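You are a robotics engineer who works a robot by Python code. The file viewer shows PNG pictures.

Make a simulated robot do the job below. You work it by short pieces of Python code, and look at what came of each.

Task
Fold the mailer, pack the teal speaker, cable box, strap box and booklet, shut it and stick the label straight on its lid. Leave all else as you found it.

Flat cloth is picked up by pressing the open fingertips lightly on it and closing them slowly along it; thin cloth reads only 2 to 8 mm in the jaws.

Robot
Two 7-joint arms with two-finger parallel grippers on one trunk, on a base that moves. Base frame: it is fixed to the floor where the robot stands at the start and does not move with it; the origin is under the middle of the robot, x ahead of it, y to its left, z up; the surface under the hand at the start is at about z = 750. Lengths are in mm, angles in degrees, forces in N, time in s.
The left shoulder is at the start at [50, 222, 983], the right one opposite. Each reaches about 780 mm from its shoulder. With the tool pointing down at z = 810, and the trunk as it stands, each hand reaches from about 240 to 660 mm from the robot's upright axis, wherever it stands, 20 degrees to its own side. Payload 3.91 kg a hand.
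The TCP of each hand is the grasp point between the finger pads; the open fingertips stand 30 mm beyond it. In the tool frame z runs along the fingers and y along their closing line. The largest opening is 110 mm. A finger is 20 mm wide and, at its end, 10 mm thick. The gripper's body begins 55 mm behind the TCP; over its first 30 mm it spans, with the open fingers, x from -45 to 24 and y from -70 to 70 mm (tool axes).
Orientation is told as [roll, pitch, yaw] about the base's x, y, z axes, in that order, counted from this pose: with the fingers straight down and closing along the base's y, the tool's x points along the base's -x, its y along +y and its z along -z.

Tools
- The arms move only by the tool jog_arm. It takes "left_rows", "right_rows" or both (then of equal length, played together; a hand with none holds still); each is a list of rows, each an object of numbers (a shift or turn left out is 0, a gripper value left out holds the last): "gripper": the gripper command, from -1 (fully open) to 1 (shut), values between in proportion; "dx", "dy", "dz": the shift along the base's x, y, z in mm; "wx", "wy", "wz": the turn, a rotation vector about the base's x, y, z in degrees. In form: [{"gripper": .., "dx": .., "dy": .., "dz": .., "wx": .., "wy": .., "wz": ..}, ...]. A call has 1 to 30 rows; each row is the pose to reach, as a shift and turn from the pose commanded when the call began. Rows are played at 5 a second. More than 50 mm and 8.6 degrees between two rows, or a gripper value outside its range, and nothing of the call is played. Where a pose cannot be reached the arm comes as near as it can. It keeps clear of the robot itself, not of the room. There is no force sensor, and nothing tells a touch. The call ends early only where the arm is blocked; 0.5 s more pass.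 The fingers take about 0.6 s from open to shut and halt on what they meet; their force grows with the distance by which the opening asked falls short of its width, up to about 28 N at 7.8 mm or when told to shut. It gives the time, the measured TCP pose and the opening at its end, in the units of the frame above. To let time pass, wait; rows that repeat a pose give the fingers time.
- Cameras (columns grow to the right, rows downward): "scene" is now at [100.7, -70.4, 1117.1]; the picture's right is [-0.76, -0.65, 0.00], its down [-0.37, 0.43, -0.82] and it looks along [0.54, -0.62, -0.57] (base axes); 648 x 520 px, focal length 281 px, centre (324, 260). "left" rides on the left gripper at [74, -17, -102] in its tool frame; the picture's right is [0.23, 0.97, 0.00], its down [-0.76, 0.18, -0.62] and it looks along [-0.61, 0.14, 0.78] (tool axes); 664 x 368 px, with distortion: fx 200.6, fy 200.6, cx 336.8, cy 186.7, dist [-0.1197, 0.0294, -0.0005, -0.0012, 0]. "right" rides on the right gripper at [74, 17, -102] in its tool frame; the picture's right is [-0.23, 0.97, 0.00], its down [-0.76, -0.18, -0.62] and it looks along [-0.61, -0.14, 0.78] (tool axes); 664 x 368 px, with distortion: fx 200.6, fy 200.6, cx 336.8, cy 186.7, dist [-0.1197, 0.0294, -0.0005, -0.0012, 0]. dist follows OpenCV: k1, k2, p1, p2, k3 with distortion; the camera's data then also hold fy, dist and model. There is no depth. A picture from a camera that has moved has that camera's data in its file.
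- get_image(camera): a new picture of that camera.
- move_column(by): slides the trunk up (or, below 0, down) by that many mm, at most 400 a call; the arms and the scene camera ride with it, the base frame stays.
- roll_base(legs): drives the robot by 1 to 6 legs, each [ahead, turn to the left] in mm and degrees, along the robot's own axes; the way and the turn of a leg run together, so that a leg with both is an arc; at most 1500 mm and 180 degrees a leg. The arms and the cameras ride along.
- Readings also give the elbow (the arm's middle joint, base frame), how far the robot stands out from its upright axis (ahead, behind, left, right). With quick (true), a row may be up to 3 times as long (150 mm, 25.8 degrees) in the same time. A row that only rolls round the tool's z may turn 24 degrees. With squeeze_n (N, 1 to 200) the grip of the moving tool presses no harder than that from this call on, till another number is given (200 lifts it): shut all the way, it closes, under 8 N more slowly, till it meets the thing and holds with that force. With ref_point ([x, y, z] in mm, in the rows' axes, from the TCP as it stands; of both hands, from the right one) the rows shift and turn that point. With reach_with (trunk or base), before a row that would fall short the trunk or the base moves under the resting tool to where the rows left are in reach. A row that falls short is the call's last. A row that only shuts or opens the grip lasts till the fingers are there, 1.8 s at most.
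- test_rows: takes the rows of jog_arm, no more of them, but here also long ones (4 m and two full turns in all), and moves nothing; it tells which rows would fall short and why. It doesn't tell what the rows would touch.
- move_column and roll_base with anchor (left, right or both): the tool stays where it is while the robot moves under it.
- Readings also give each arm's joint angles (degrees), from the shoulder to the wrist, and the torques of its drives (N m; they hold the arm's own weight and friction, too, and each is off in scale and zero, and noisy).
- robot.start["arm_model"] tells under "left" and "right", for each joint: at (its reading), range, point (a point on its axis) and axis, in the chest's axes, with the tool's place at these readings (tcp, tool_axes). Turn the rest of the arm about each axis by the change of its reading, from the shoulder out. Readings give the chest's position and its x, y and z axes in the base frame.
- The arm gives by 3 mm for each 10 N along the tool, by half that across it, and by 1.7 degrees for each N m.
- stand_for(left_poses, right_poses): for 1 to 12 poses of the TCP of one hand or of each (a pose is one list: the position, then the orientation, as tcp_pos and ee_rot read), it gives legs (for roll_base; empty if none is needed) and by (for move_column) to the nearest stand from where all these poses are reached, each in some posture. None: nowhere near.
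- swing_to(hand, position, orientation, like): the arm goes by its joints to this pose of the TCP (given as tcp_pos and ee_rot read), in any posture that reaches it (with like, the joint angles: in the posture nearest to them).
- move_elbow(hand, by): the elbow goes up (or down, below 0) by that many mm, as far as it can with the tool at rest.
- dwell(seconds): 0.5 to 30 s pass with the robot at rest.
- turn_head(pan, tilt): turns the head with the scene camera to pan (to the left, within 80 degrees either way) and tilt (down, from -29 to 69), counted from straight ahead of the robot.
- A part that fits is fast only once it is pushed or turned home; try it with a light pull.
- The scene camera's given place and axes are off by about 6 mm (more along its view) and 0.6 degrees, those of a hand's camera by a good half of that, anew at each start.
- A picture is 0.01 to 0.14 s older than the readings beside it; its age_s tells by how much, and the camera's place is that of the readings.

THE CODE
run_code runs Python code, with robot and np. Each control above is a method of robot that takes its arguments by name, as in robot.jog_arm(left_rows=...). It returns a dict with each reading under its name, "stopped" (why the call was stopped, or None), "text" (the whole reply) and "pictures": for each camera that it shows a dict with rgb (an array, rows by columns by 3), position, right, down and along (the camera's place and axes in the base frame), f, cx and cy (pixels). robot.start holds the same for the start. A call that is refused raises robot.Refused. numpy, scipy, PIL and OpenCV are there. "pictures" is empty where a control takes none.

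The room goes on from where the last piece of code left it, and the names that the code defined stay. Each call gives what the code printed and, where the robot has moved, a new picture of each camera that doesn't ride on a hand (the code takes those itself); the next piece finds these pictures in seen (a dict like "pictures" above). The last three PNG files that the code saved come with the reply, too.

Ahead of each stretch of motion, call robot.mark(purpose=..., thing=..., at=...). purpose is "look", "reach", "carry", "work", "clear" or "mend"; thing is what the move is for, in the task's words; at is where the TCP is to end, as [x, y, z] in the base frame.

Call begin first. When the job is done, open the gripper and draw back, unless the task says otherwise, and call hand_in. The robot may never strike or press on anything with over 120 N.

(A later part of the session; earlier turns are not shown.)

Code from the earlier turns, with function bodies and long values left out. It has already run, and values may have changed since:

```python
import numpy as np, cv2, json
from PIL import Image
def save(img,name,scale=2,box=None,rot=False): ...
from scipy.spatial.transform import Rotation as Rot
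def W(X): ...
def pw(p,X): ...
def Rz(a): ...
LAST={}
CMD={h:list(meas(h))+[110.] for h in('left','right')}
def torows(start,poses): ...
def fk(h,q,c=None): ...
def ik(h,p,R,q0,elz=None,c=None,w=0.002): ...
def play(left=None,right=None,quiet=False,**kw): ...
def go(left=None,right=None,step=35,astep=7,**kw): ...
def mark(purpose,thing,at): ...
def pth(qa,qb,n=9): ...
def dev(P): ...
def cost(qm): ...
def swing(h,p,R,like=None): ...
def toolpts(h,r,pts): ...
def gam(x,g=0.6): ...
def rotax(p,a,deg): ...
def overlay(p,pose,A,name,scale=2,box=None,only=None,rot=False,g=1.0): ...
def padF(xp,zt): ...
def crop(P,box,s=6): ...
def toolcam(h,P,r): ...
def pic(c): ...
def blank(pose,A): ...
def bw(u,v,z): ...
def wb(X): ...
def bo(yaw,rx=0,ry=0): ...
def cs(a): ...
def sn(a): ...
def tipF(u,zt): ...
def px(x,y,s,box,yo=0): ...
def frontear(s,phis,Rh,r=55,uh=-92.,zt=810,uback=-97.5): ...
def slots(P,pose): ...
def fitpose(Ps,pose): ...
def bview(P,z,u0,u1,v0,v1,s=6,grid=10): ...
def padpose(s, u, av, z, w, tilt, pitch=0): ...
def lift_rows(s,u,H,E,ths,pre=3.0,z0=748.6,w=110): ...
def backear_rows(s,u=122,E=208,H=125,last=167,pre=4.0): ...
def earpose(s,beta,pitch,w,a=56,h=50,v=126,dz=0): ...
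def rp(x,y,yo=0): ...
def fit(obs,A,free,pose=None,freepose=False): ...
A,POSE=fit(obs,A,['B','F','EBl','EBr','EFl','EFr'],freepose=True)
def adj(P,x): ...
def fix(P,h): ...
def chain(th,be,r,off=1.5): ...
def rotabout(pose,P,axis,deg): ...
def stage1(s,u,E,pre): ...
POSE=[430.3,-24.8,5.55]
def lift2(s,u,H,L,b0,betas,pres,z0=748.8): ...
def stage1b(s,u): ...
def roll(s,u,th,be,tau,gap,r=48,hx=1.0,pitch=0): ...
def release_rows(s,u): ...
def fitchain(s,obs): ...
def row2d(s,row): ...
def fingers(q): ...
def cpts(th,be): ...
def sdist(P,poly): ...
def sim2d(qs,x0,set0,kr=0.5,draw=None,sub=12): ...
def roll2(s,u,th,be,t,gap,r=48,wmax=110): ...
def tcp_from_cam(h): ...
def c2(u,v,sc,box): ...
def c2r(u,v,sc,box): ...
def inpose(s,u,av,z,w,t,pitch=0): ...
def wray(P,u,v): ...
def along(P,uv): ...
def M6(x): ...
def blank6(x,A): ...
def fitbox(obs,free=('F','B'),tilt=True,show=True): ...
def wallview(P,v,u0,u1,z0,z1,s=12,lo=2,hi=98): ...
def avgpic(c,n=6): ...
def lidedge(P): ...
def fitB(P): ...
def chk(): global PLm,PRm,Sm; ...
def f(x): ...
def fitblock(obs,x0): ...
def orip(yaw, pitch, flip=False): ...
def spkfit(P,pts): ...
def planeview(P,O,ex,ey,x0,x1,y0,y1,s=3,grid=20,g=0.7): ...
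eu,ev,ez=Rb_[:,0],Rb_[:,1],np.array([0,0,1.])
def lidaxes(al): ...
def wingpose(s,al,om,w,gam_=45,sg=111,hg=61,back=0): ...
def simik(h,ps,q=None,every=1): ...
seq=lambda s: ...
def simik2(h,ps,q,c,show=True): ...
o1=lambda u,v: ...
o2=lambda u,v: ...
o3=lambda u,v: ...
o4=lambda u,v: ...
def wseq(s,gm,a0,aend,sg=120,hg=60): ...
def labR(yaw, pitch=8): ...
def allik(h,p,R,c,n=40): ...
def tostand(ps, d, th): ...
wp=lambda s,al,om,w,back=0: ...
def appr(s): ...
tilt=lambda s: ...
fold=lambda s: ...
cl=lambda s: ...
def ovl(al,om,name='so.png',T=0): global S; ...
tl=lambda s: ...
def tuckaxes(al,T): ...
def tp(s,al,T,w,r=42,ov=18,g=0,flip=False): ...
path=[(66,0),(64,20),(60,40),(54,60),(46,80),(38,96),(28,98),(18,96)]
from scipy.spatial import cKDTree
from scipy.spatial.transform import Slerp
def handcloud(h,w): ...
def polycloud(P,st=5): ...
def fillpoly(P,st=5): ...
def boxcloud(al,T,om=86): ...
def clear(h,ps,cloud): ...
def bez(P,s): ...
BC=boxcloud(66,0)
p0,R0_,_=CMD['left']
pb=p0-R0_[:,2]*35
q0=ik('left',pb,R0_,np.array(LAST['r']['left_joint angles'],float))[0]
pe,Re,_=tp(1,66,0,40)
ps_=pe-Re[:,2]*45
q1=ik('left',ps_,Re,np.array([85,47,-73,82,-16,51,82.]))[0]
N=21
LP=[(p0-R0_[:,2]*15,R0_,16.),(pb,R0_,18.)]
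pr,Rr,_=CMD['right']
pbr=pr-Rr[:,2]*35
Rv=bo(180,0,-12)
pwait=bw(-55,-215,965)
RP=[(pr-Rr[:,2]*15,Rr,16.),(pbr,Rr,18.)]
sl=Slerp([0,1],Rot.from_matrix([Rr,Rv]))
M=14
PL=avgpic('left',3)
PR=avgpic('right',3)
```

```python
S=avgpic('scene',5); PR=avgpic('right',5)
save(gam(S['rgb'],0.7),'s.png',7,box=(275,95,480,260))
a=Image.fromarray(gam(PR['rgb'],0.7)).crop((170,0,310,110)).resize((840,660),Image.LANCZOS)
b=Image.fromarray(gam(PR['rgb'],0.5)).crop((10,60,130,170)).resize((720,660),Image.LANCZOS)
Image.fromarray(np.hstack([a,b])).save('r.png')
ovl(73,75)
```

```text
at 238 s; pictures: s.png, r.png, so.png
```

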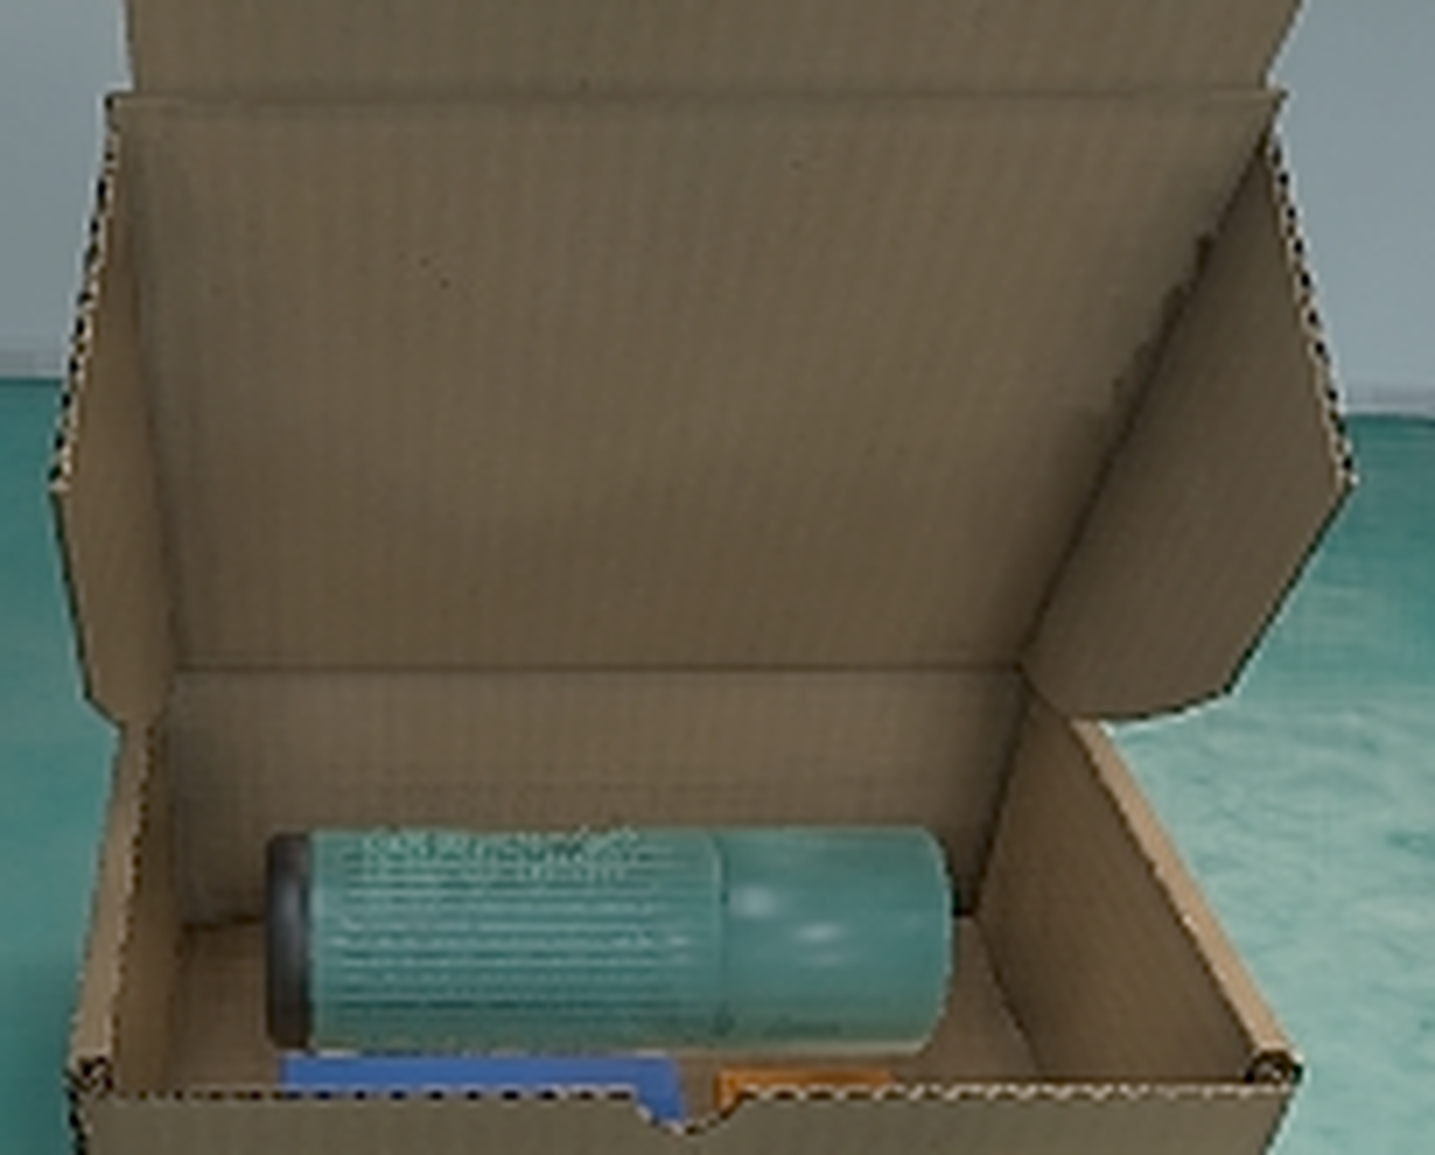

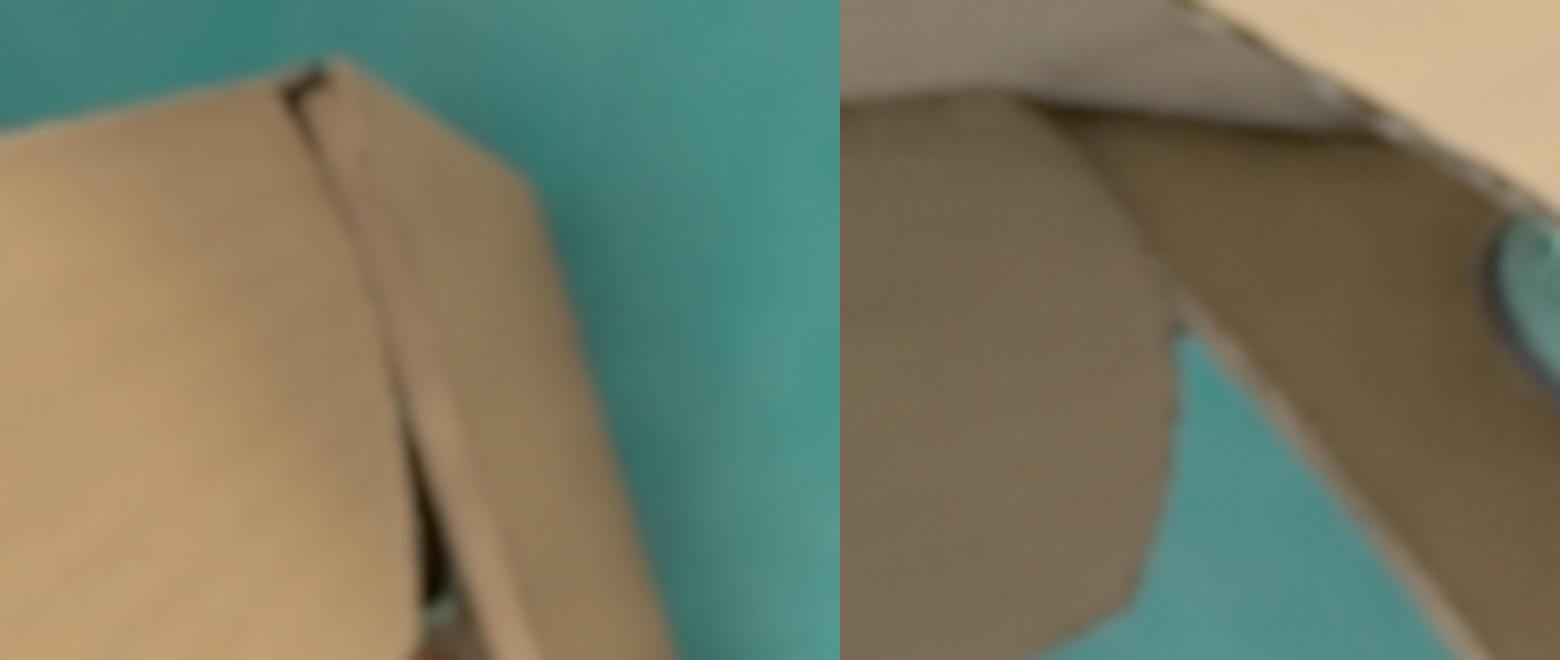

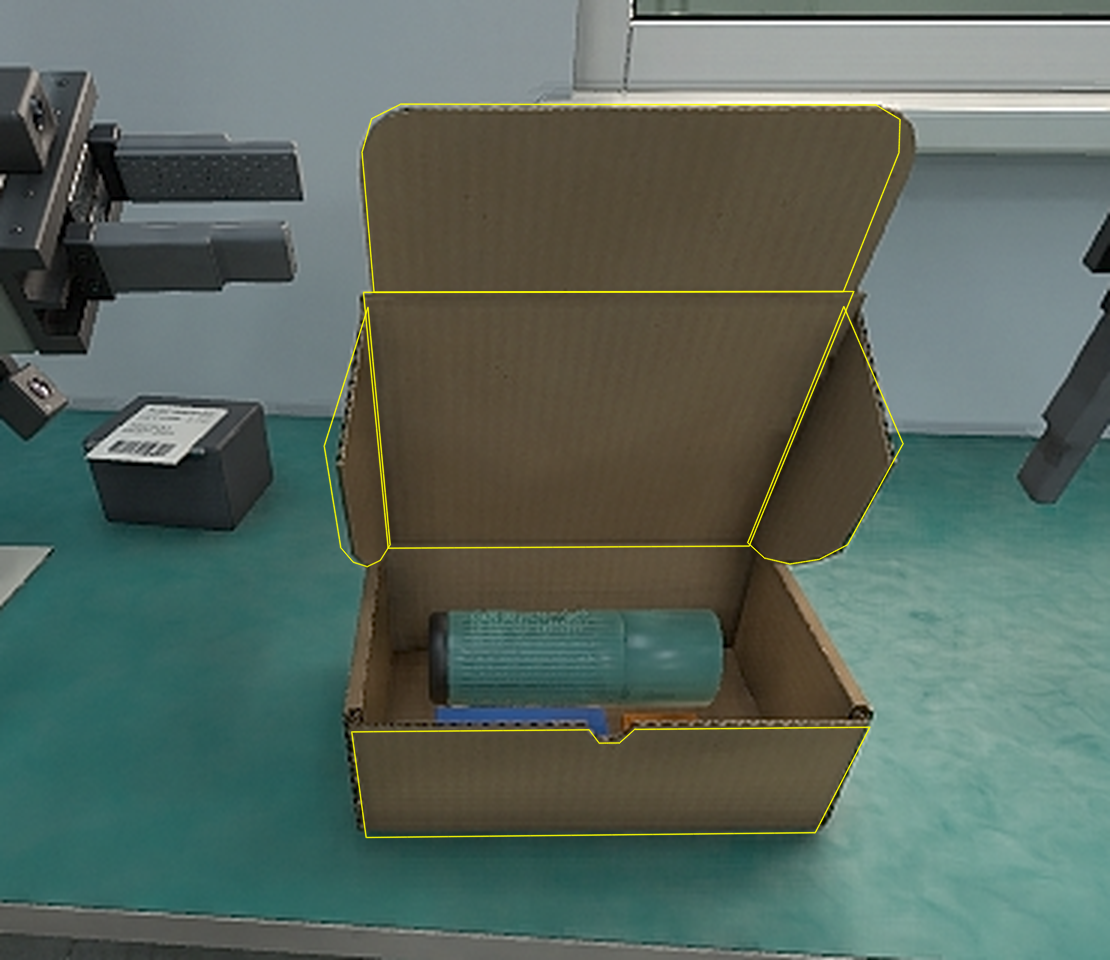

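```python
PL=avgpic('left',5)
save(gam(PL['rgb'],0.6),'l.png',6,box=(230,0,430,230))
print(wb(W(PL['position'])).round(1), wb(W(S['position'])).round(1), wb(W(PR['position'])).round(1))
# view on the plane v=112 (tuck's left edge), coordinates u,z
eu=Rz(POSE[2])[:,0]
im=planeview(PL,bw(0,112,0),eu,ez,-50,90,930,1100,s=6,grid=10,g=0.6); Image.fromarray(im).save('p.png')
```

```text
[ 25.8 272.6 953.8] [-400.    77.1 1099. ] [  -5.8 -230.8 1072.3]
at 238 s; pictures: l.png, p.png
```

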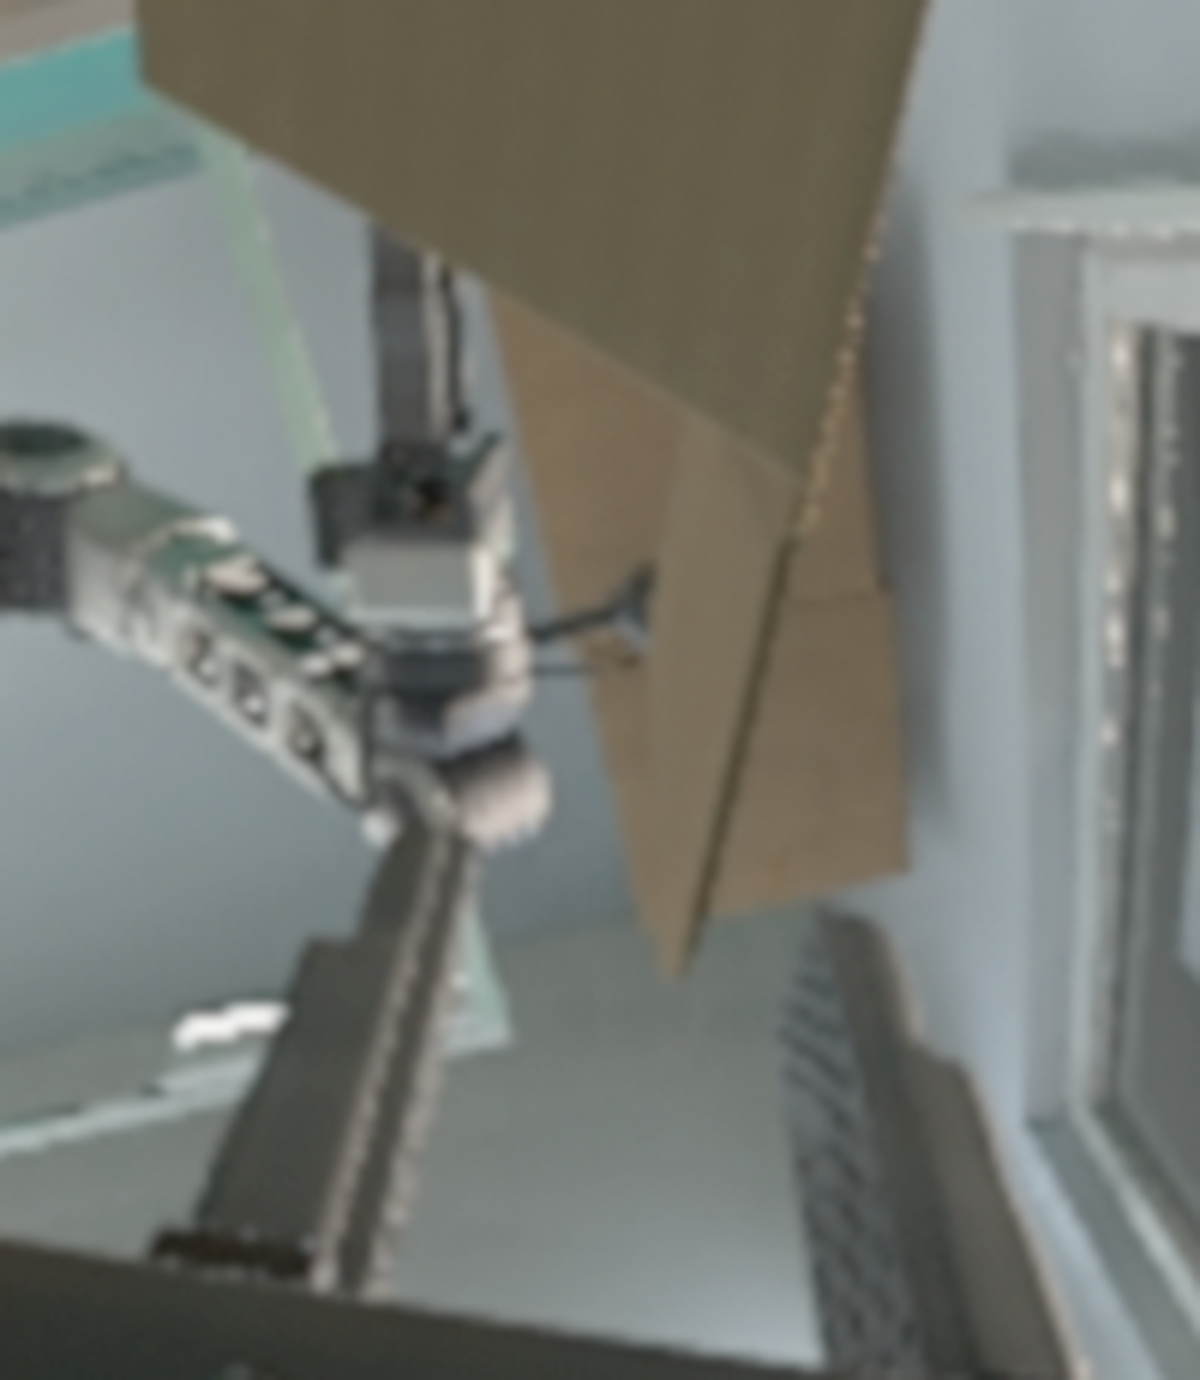

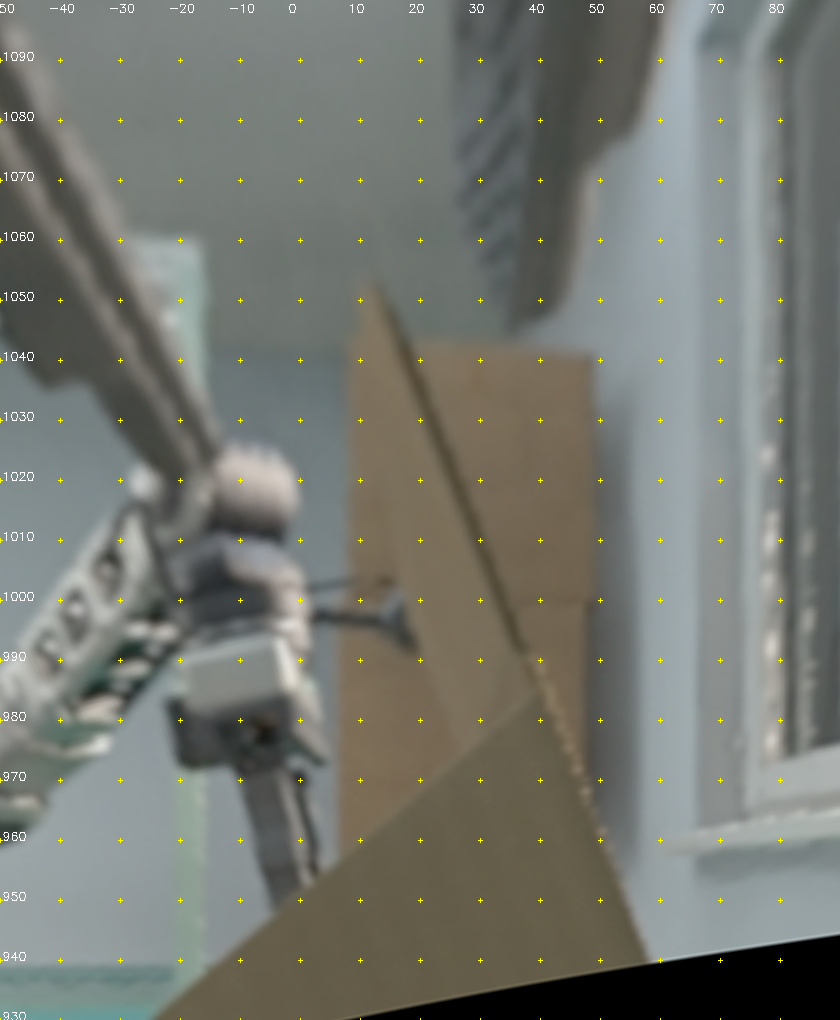

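```python
LL=167.5
g=tp(1,70.3,2,26); g2=tp(1,70.3,2,0)
print(wb(g[0]).round(1))
mid=(g[0]-g[1][:,2]*24,g[1],36.)
mark('reach','mailer lid tuck flap',g[0])
r=go(left=[mid,g,(g[0],g[1],10.),g2,g2],step=25)
PL=avgpic('left',5)
save(gam(PL['rgb'],0.6),'l.png',2)
im=planeview(PL,bw(0,112,0),eu,ez,-50,90,930,1100,s=6,grid=10,g=0.6); Image.fromarray(im).save('p.png')
```

```text
[  22.   124.3 1033.5]
left at [ 431.7   96.9 1033.4] err [ 0.3  0.5 -0.1] rot err [-0.1  0.3 -0.1] w 1.7 q [77, 32, -55, 70, -34, 61, 94] el [161. 390. 933.]
right at [ 390.6 -248.8  963.9] err [ 0.6  0.2 -1.1] rot err [-0.1  0.1 -0.2] w 60.2 q [102, 53, -73, 94, -89, 106, 39] el [ 161. -431. 1023.]
t 239.9 chest [-114.2   -4.7  980. ] stopped None
at 240 s; pictures: scene, l.png, p.png
```

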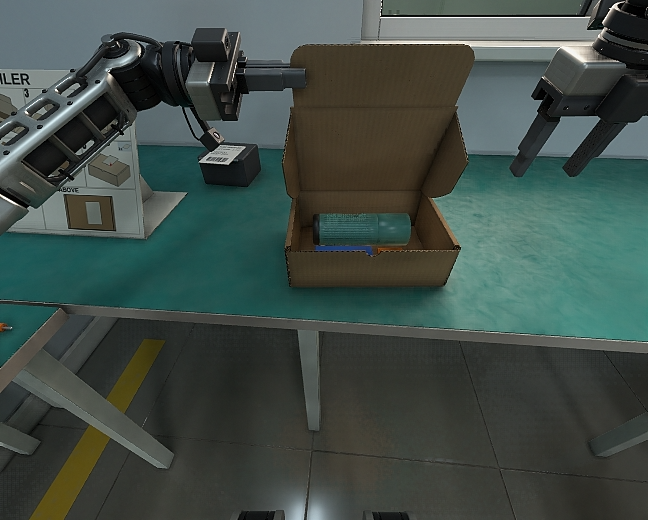

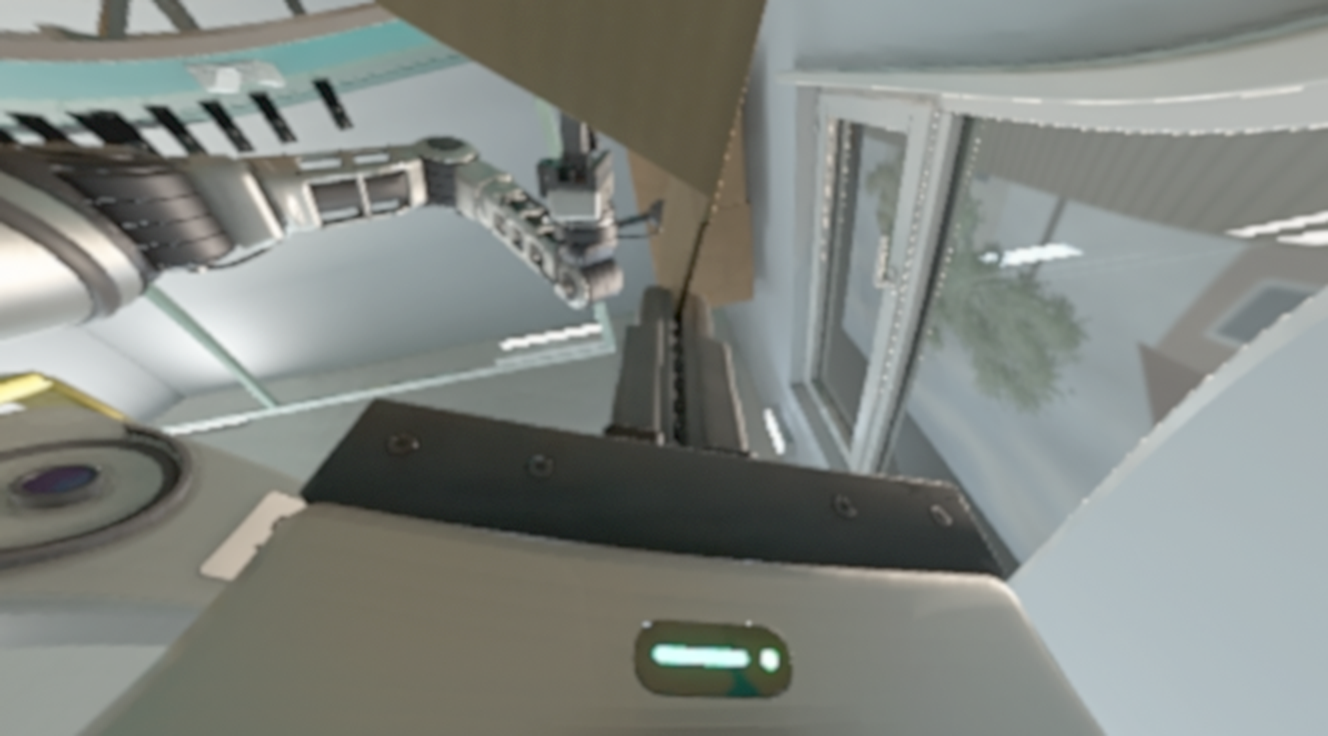

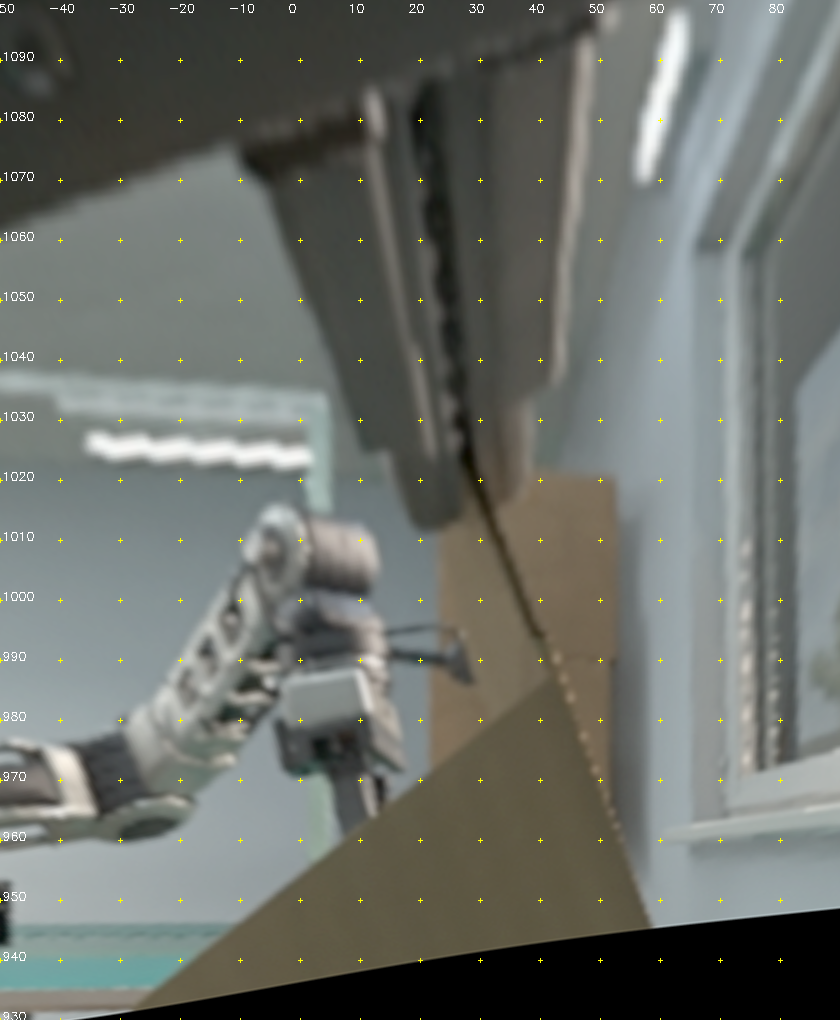

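```python
def tpath(keys,maxroll=7.5):
    out=[]
    for (a0,t0),(a1,t1) in zip(keys[:-1],keys[1:]):
        n=int(np.ceil(max(abs((a1-t1)-(a0-t0))/maxroll,abs(a1-a0)/4)))
        out+=[(a0+(a1-a0)*i/n,t0+(t1-t0)*i/n) for i in range(1,n+1)]
    return out
K=tpath([(70.3,2),(64,18),(52,58),(40,92)])
LP=[tp(1,a,t,0) for a,t in K]
print(len(LP),robot.test_rows(left_rows=torows(CMD['left'],LP))['text'])
mark('work','mailer lid and tuck flap',LP[-1][0])
r=play(left=LP)
PL=avgpic('left',3); PR=avgpic('right',3)
ovl(40,86,T=92)
overlay(PL,POSE,A,'lo.png',2,only=['L','T','Wl','F','Rl'],g=0.7)
overlay(PR,POSE,A,'ro.png',2,only=['L','T','Wr','F','Rr'],g=0.7)
```

```text
17 every row is in reach
left at [349.7  87.7 913.4] err [ 0.  -0.2  2. ] rot err [-0.2 -0.1 -0.2] w 1.7 q [42, 33, -32, 96, -55, 59, -23] el [ 86. 392. 801.]
right at [ 390.1 -249.   964.2] err [ 0.1  0.  -0.8] rot err [-0.1  0.1 -0.2] w 60.2 q [102, 53, -73, 94, -89, 106, 39] el [ 161. -431. 1023.]
t 243.7 chest [-114.7   -4.9  980. ] stopped None
at 244 s; pictures: scene, so.png, lo.png, ro.png
```

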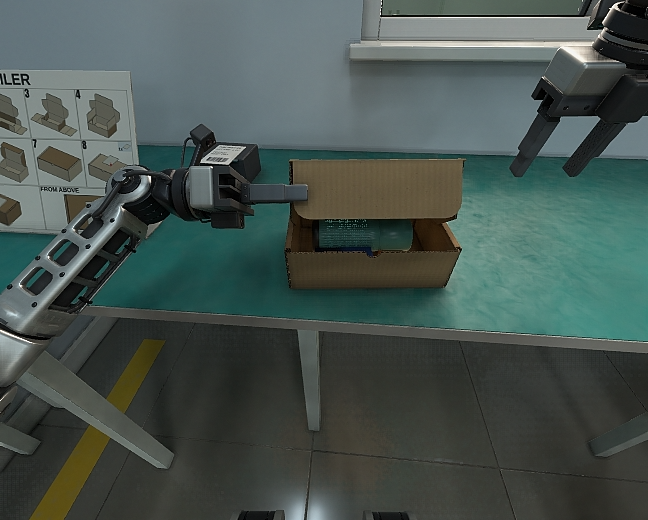

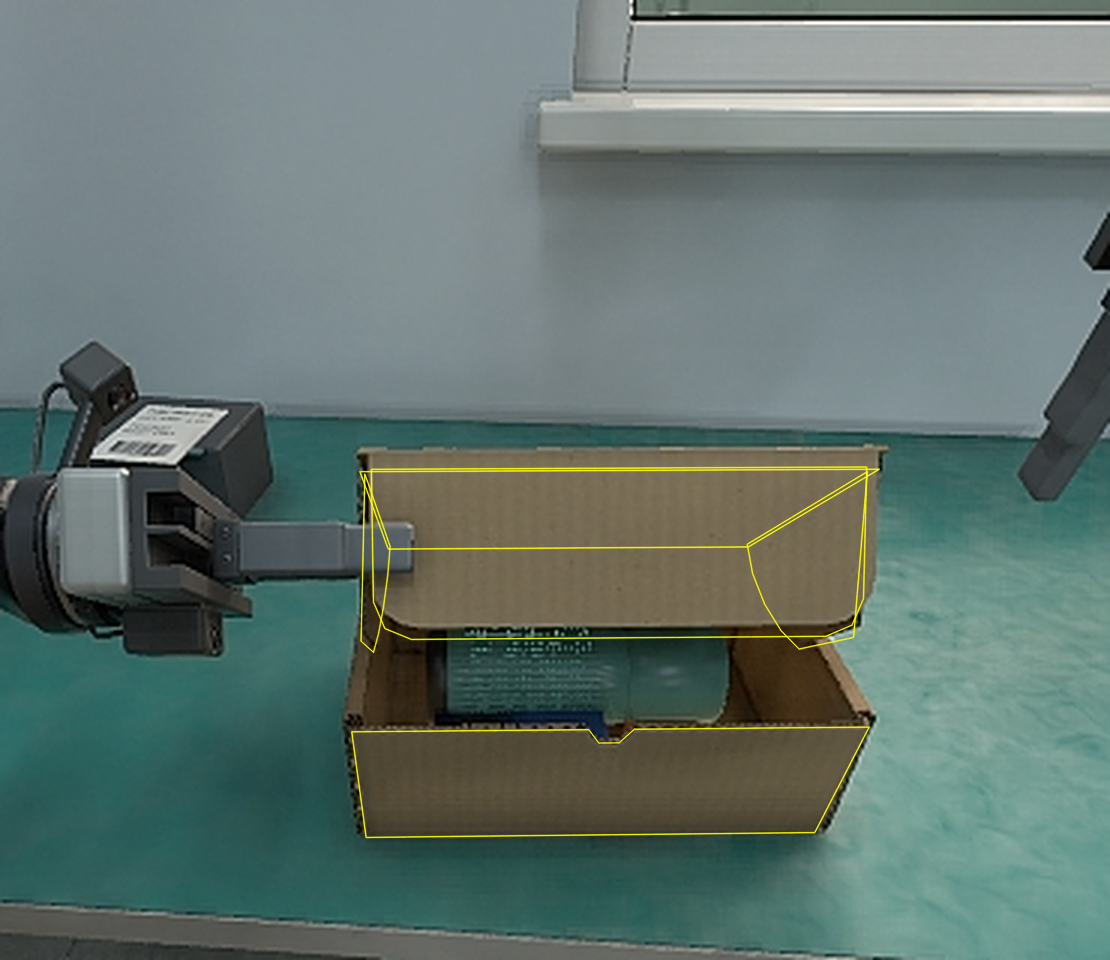

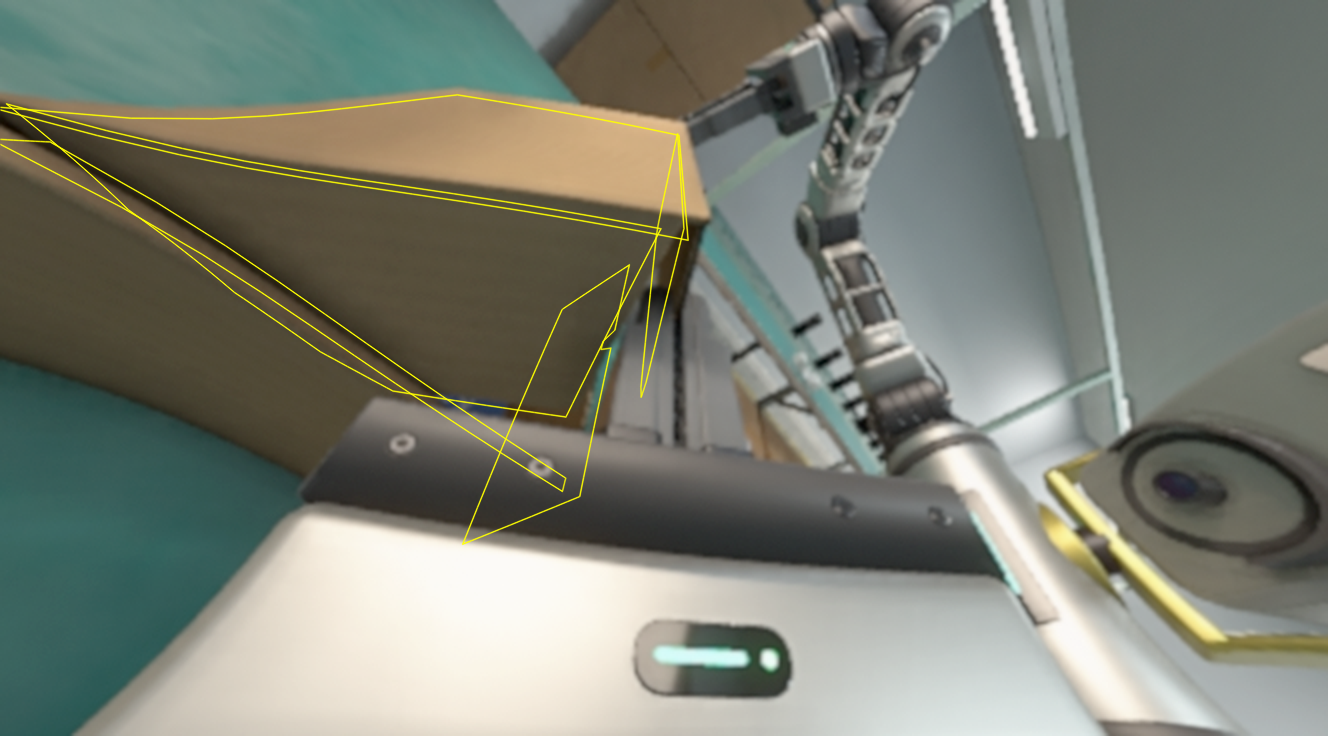

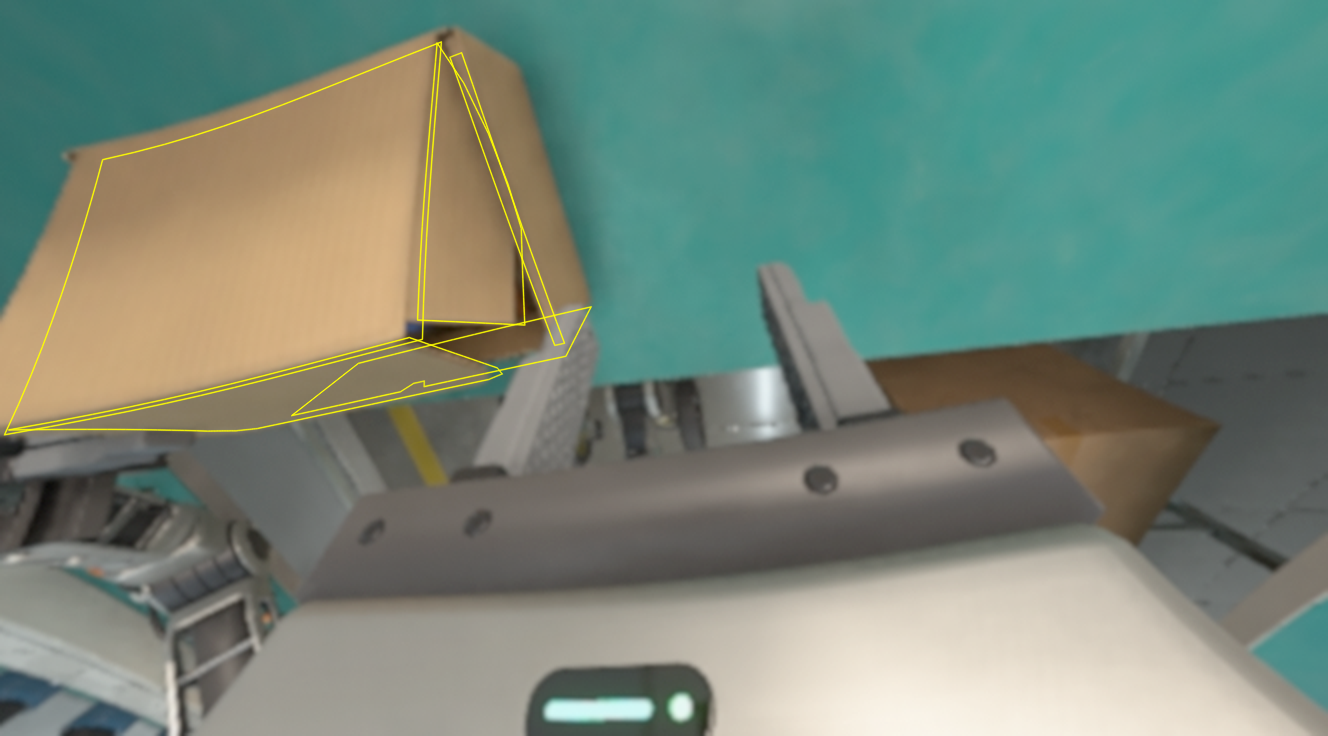

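```python
S=avgpic('scene',4)
im=planeview(PL,bw(0,119,0),eu,ez,-110,120,790,970,s=5,grid=10,g=0.55); Image.fromarray(im).save('p.png')
im=planeview(PR,bw(0,-119,0),eu,ez,-110,120,740,970,s=5,grid=10,g=0.7); Image.fromarray(im).save('p2.png')
save(gam(S['rgb'],0.7),'s.png',7,box=(275,145,480,300))
```

```text
at 244 s; pictures: p.png, p2.png, s.png
```

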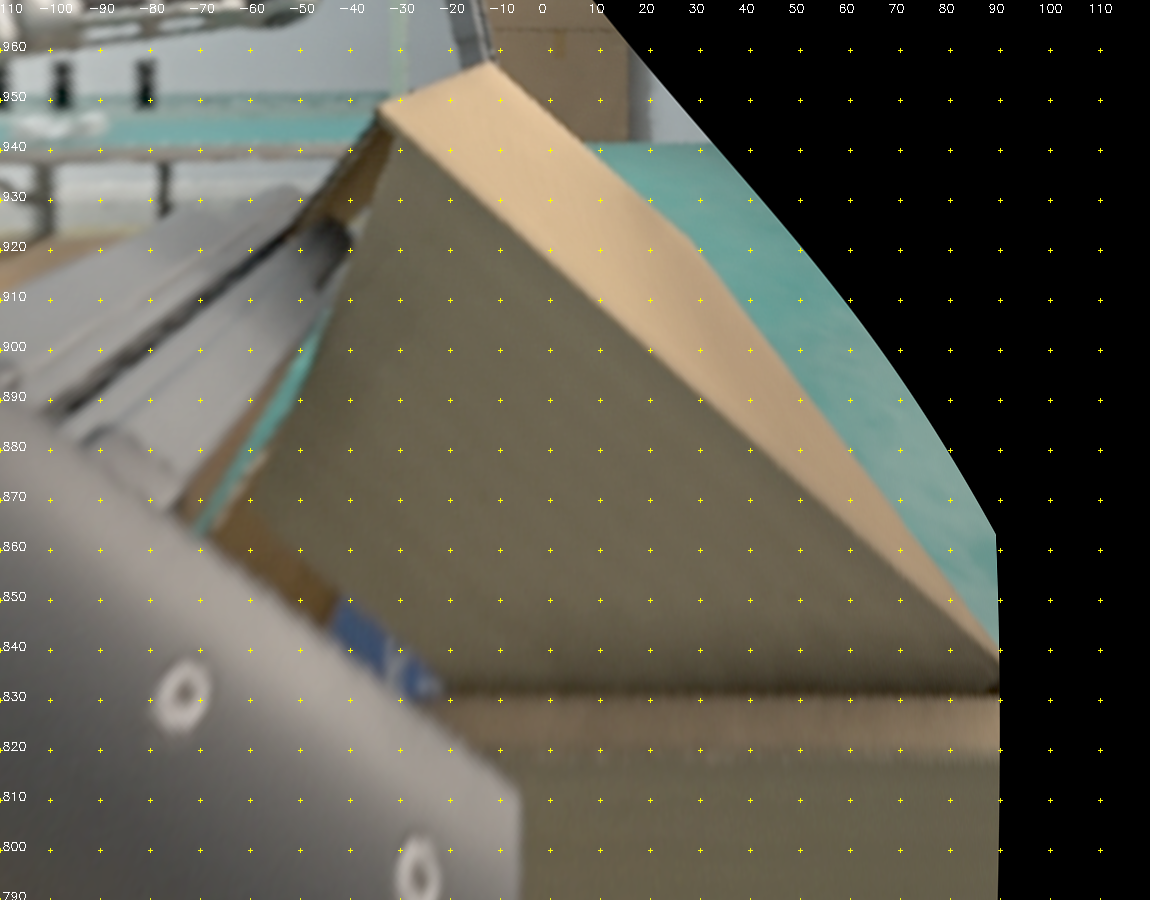

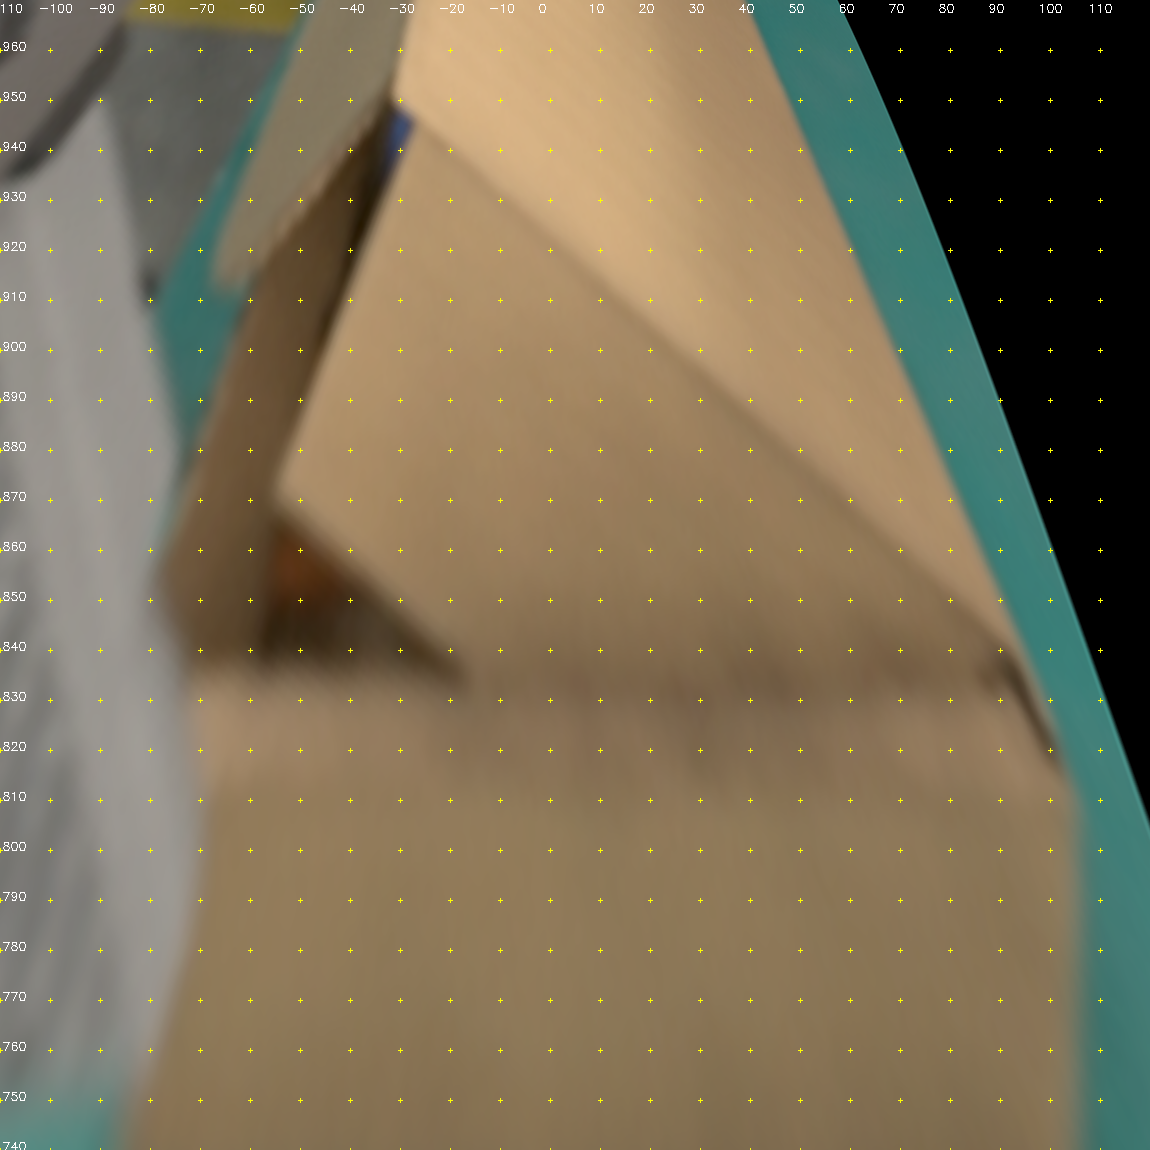

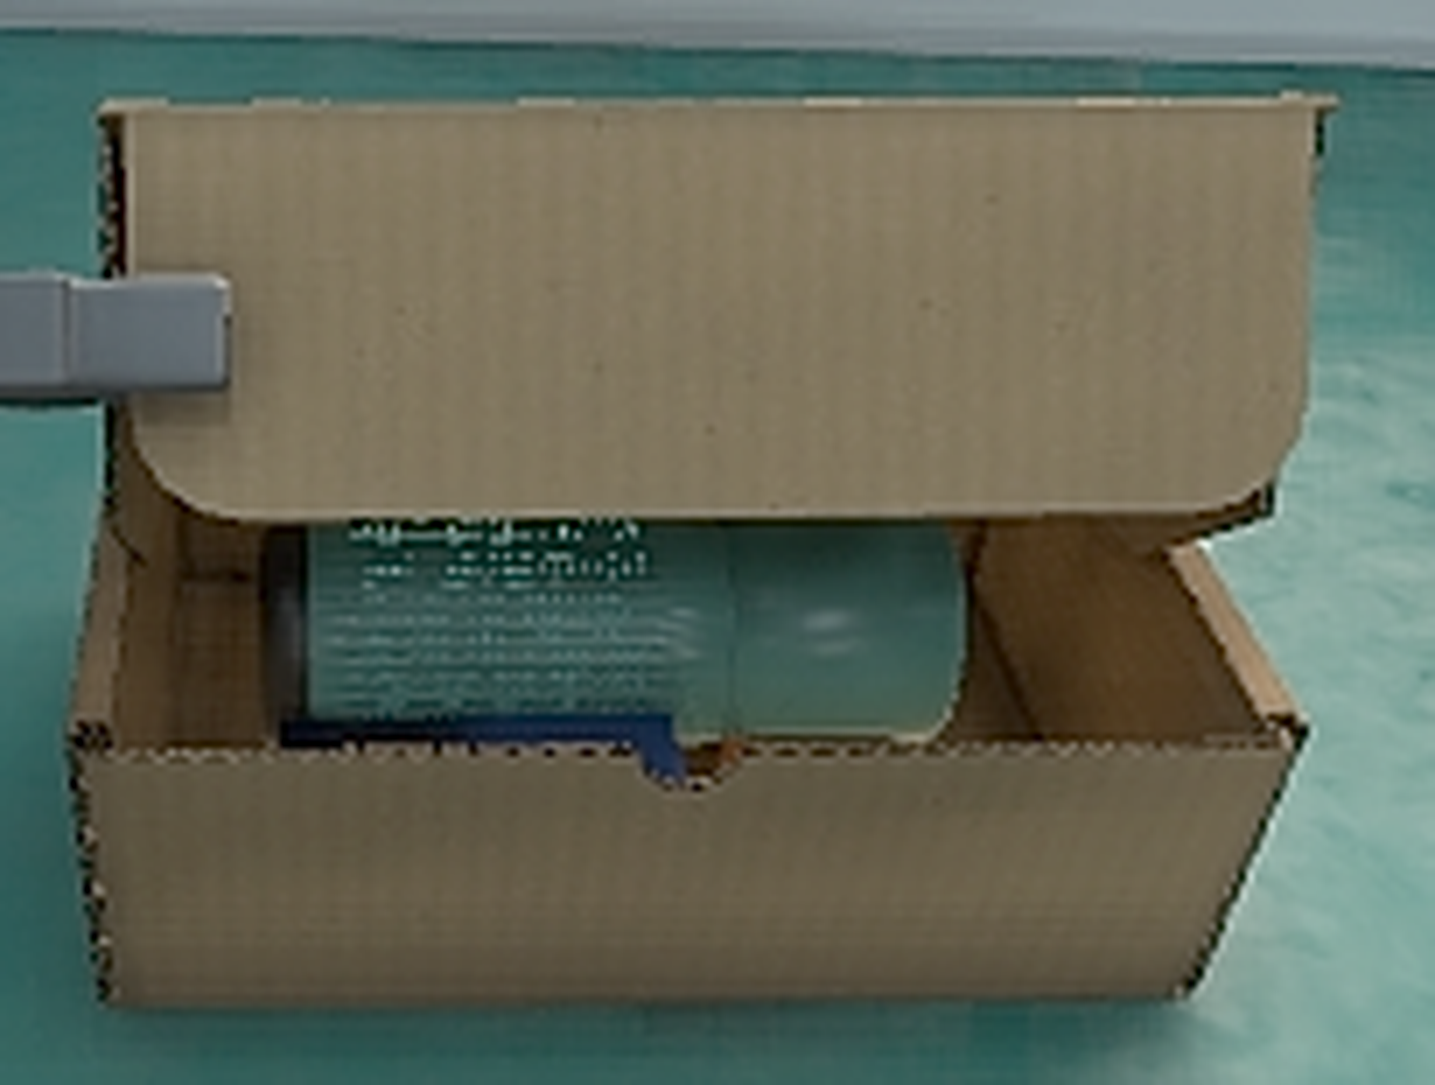

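```python
PR=avgpic('right',10); PL=avgpic('left',6)
a=np.array(Image.fromarray(gam(PR['rgb'],0.5)).crop((190,120,300,200)).resize((1320,960),Image.BICUBIC))
def drawpts(im,P_,Q,box,sc,col=(255,255,0),closed=False):
    uv=(pw(P_,np.array(Q))+0.5-np.array(box[:2]))*sc
    cv2.polylines(im,[np.round(uv*16).astype(np.int32)],closed,col,1,cv2.LINE_AA,4)
for u in(-84,-72):
    drawpts(a,PR,[bw(u,v,753) for v in range(-120,121,10)],(190,120),12,(255,255,0))
Image.fromarray(a).save('r.png')
b=np.array(Image.fromarray(gam(PL['rgb'],0.5)).crop((200,130,360,240)).resize((1280,880),Image.BICUBIC)); Image.fromarray(b).save('l.png')
print(PR['position'])
import os; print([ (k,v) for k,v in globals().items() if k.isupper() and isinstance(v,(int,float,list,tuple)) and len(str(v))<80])
```

```text
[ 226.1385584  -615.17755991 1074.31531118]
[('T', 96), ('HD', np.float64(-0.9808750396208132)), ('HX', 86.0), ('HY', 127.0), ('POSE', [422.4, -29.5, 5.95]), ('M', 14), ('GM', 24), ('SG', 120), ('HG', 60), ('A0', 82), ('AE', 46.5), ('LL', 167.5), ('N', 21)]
at 244 s; pictures: r.png, l.png
```

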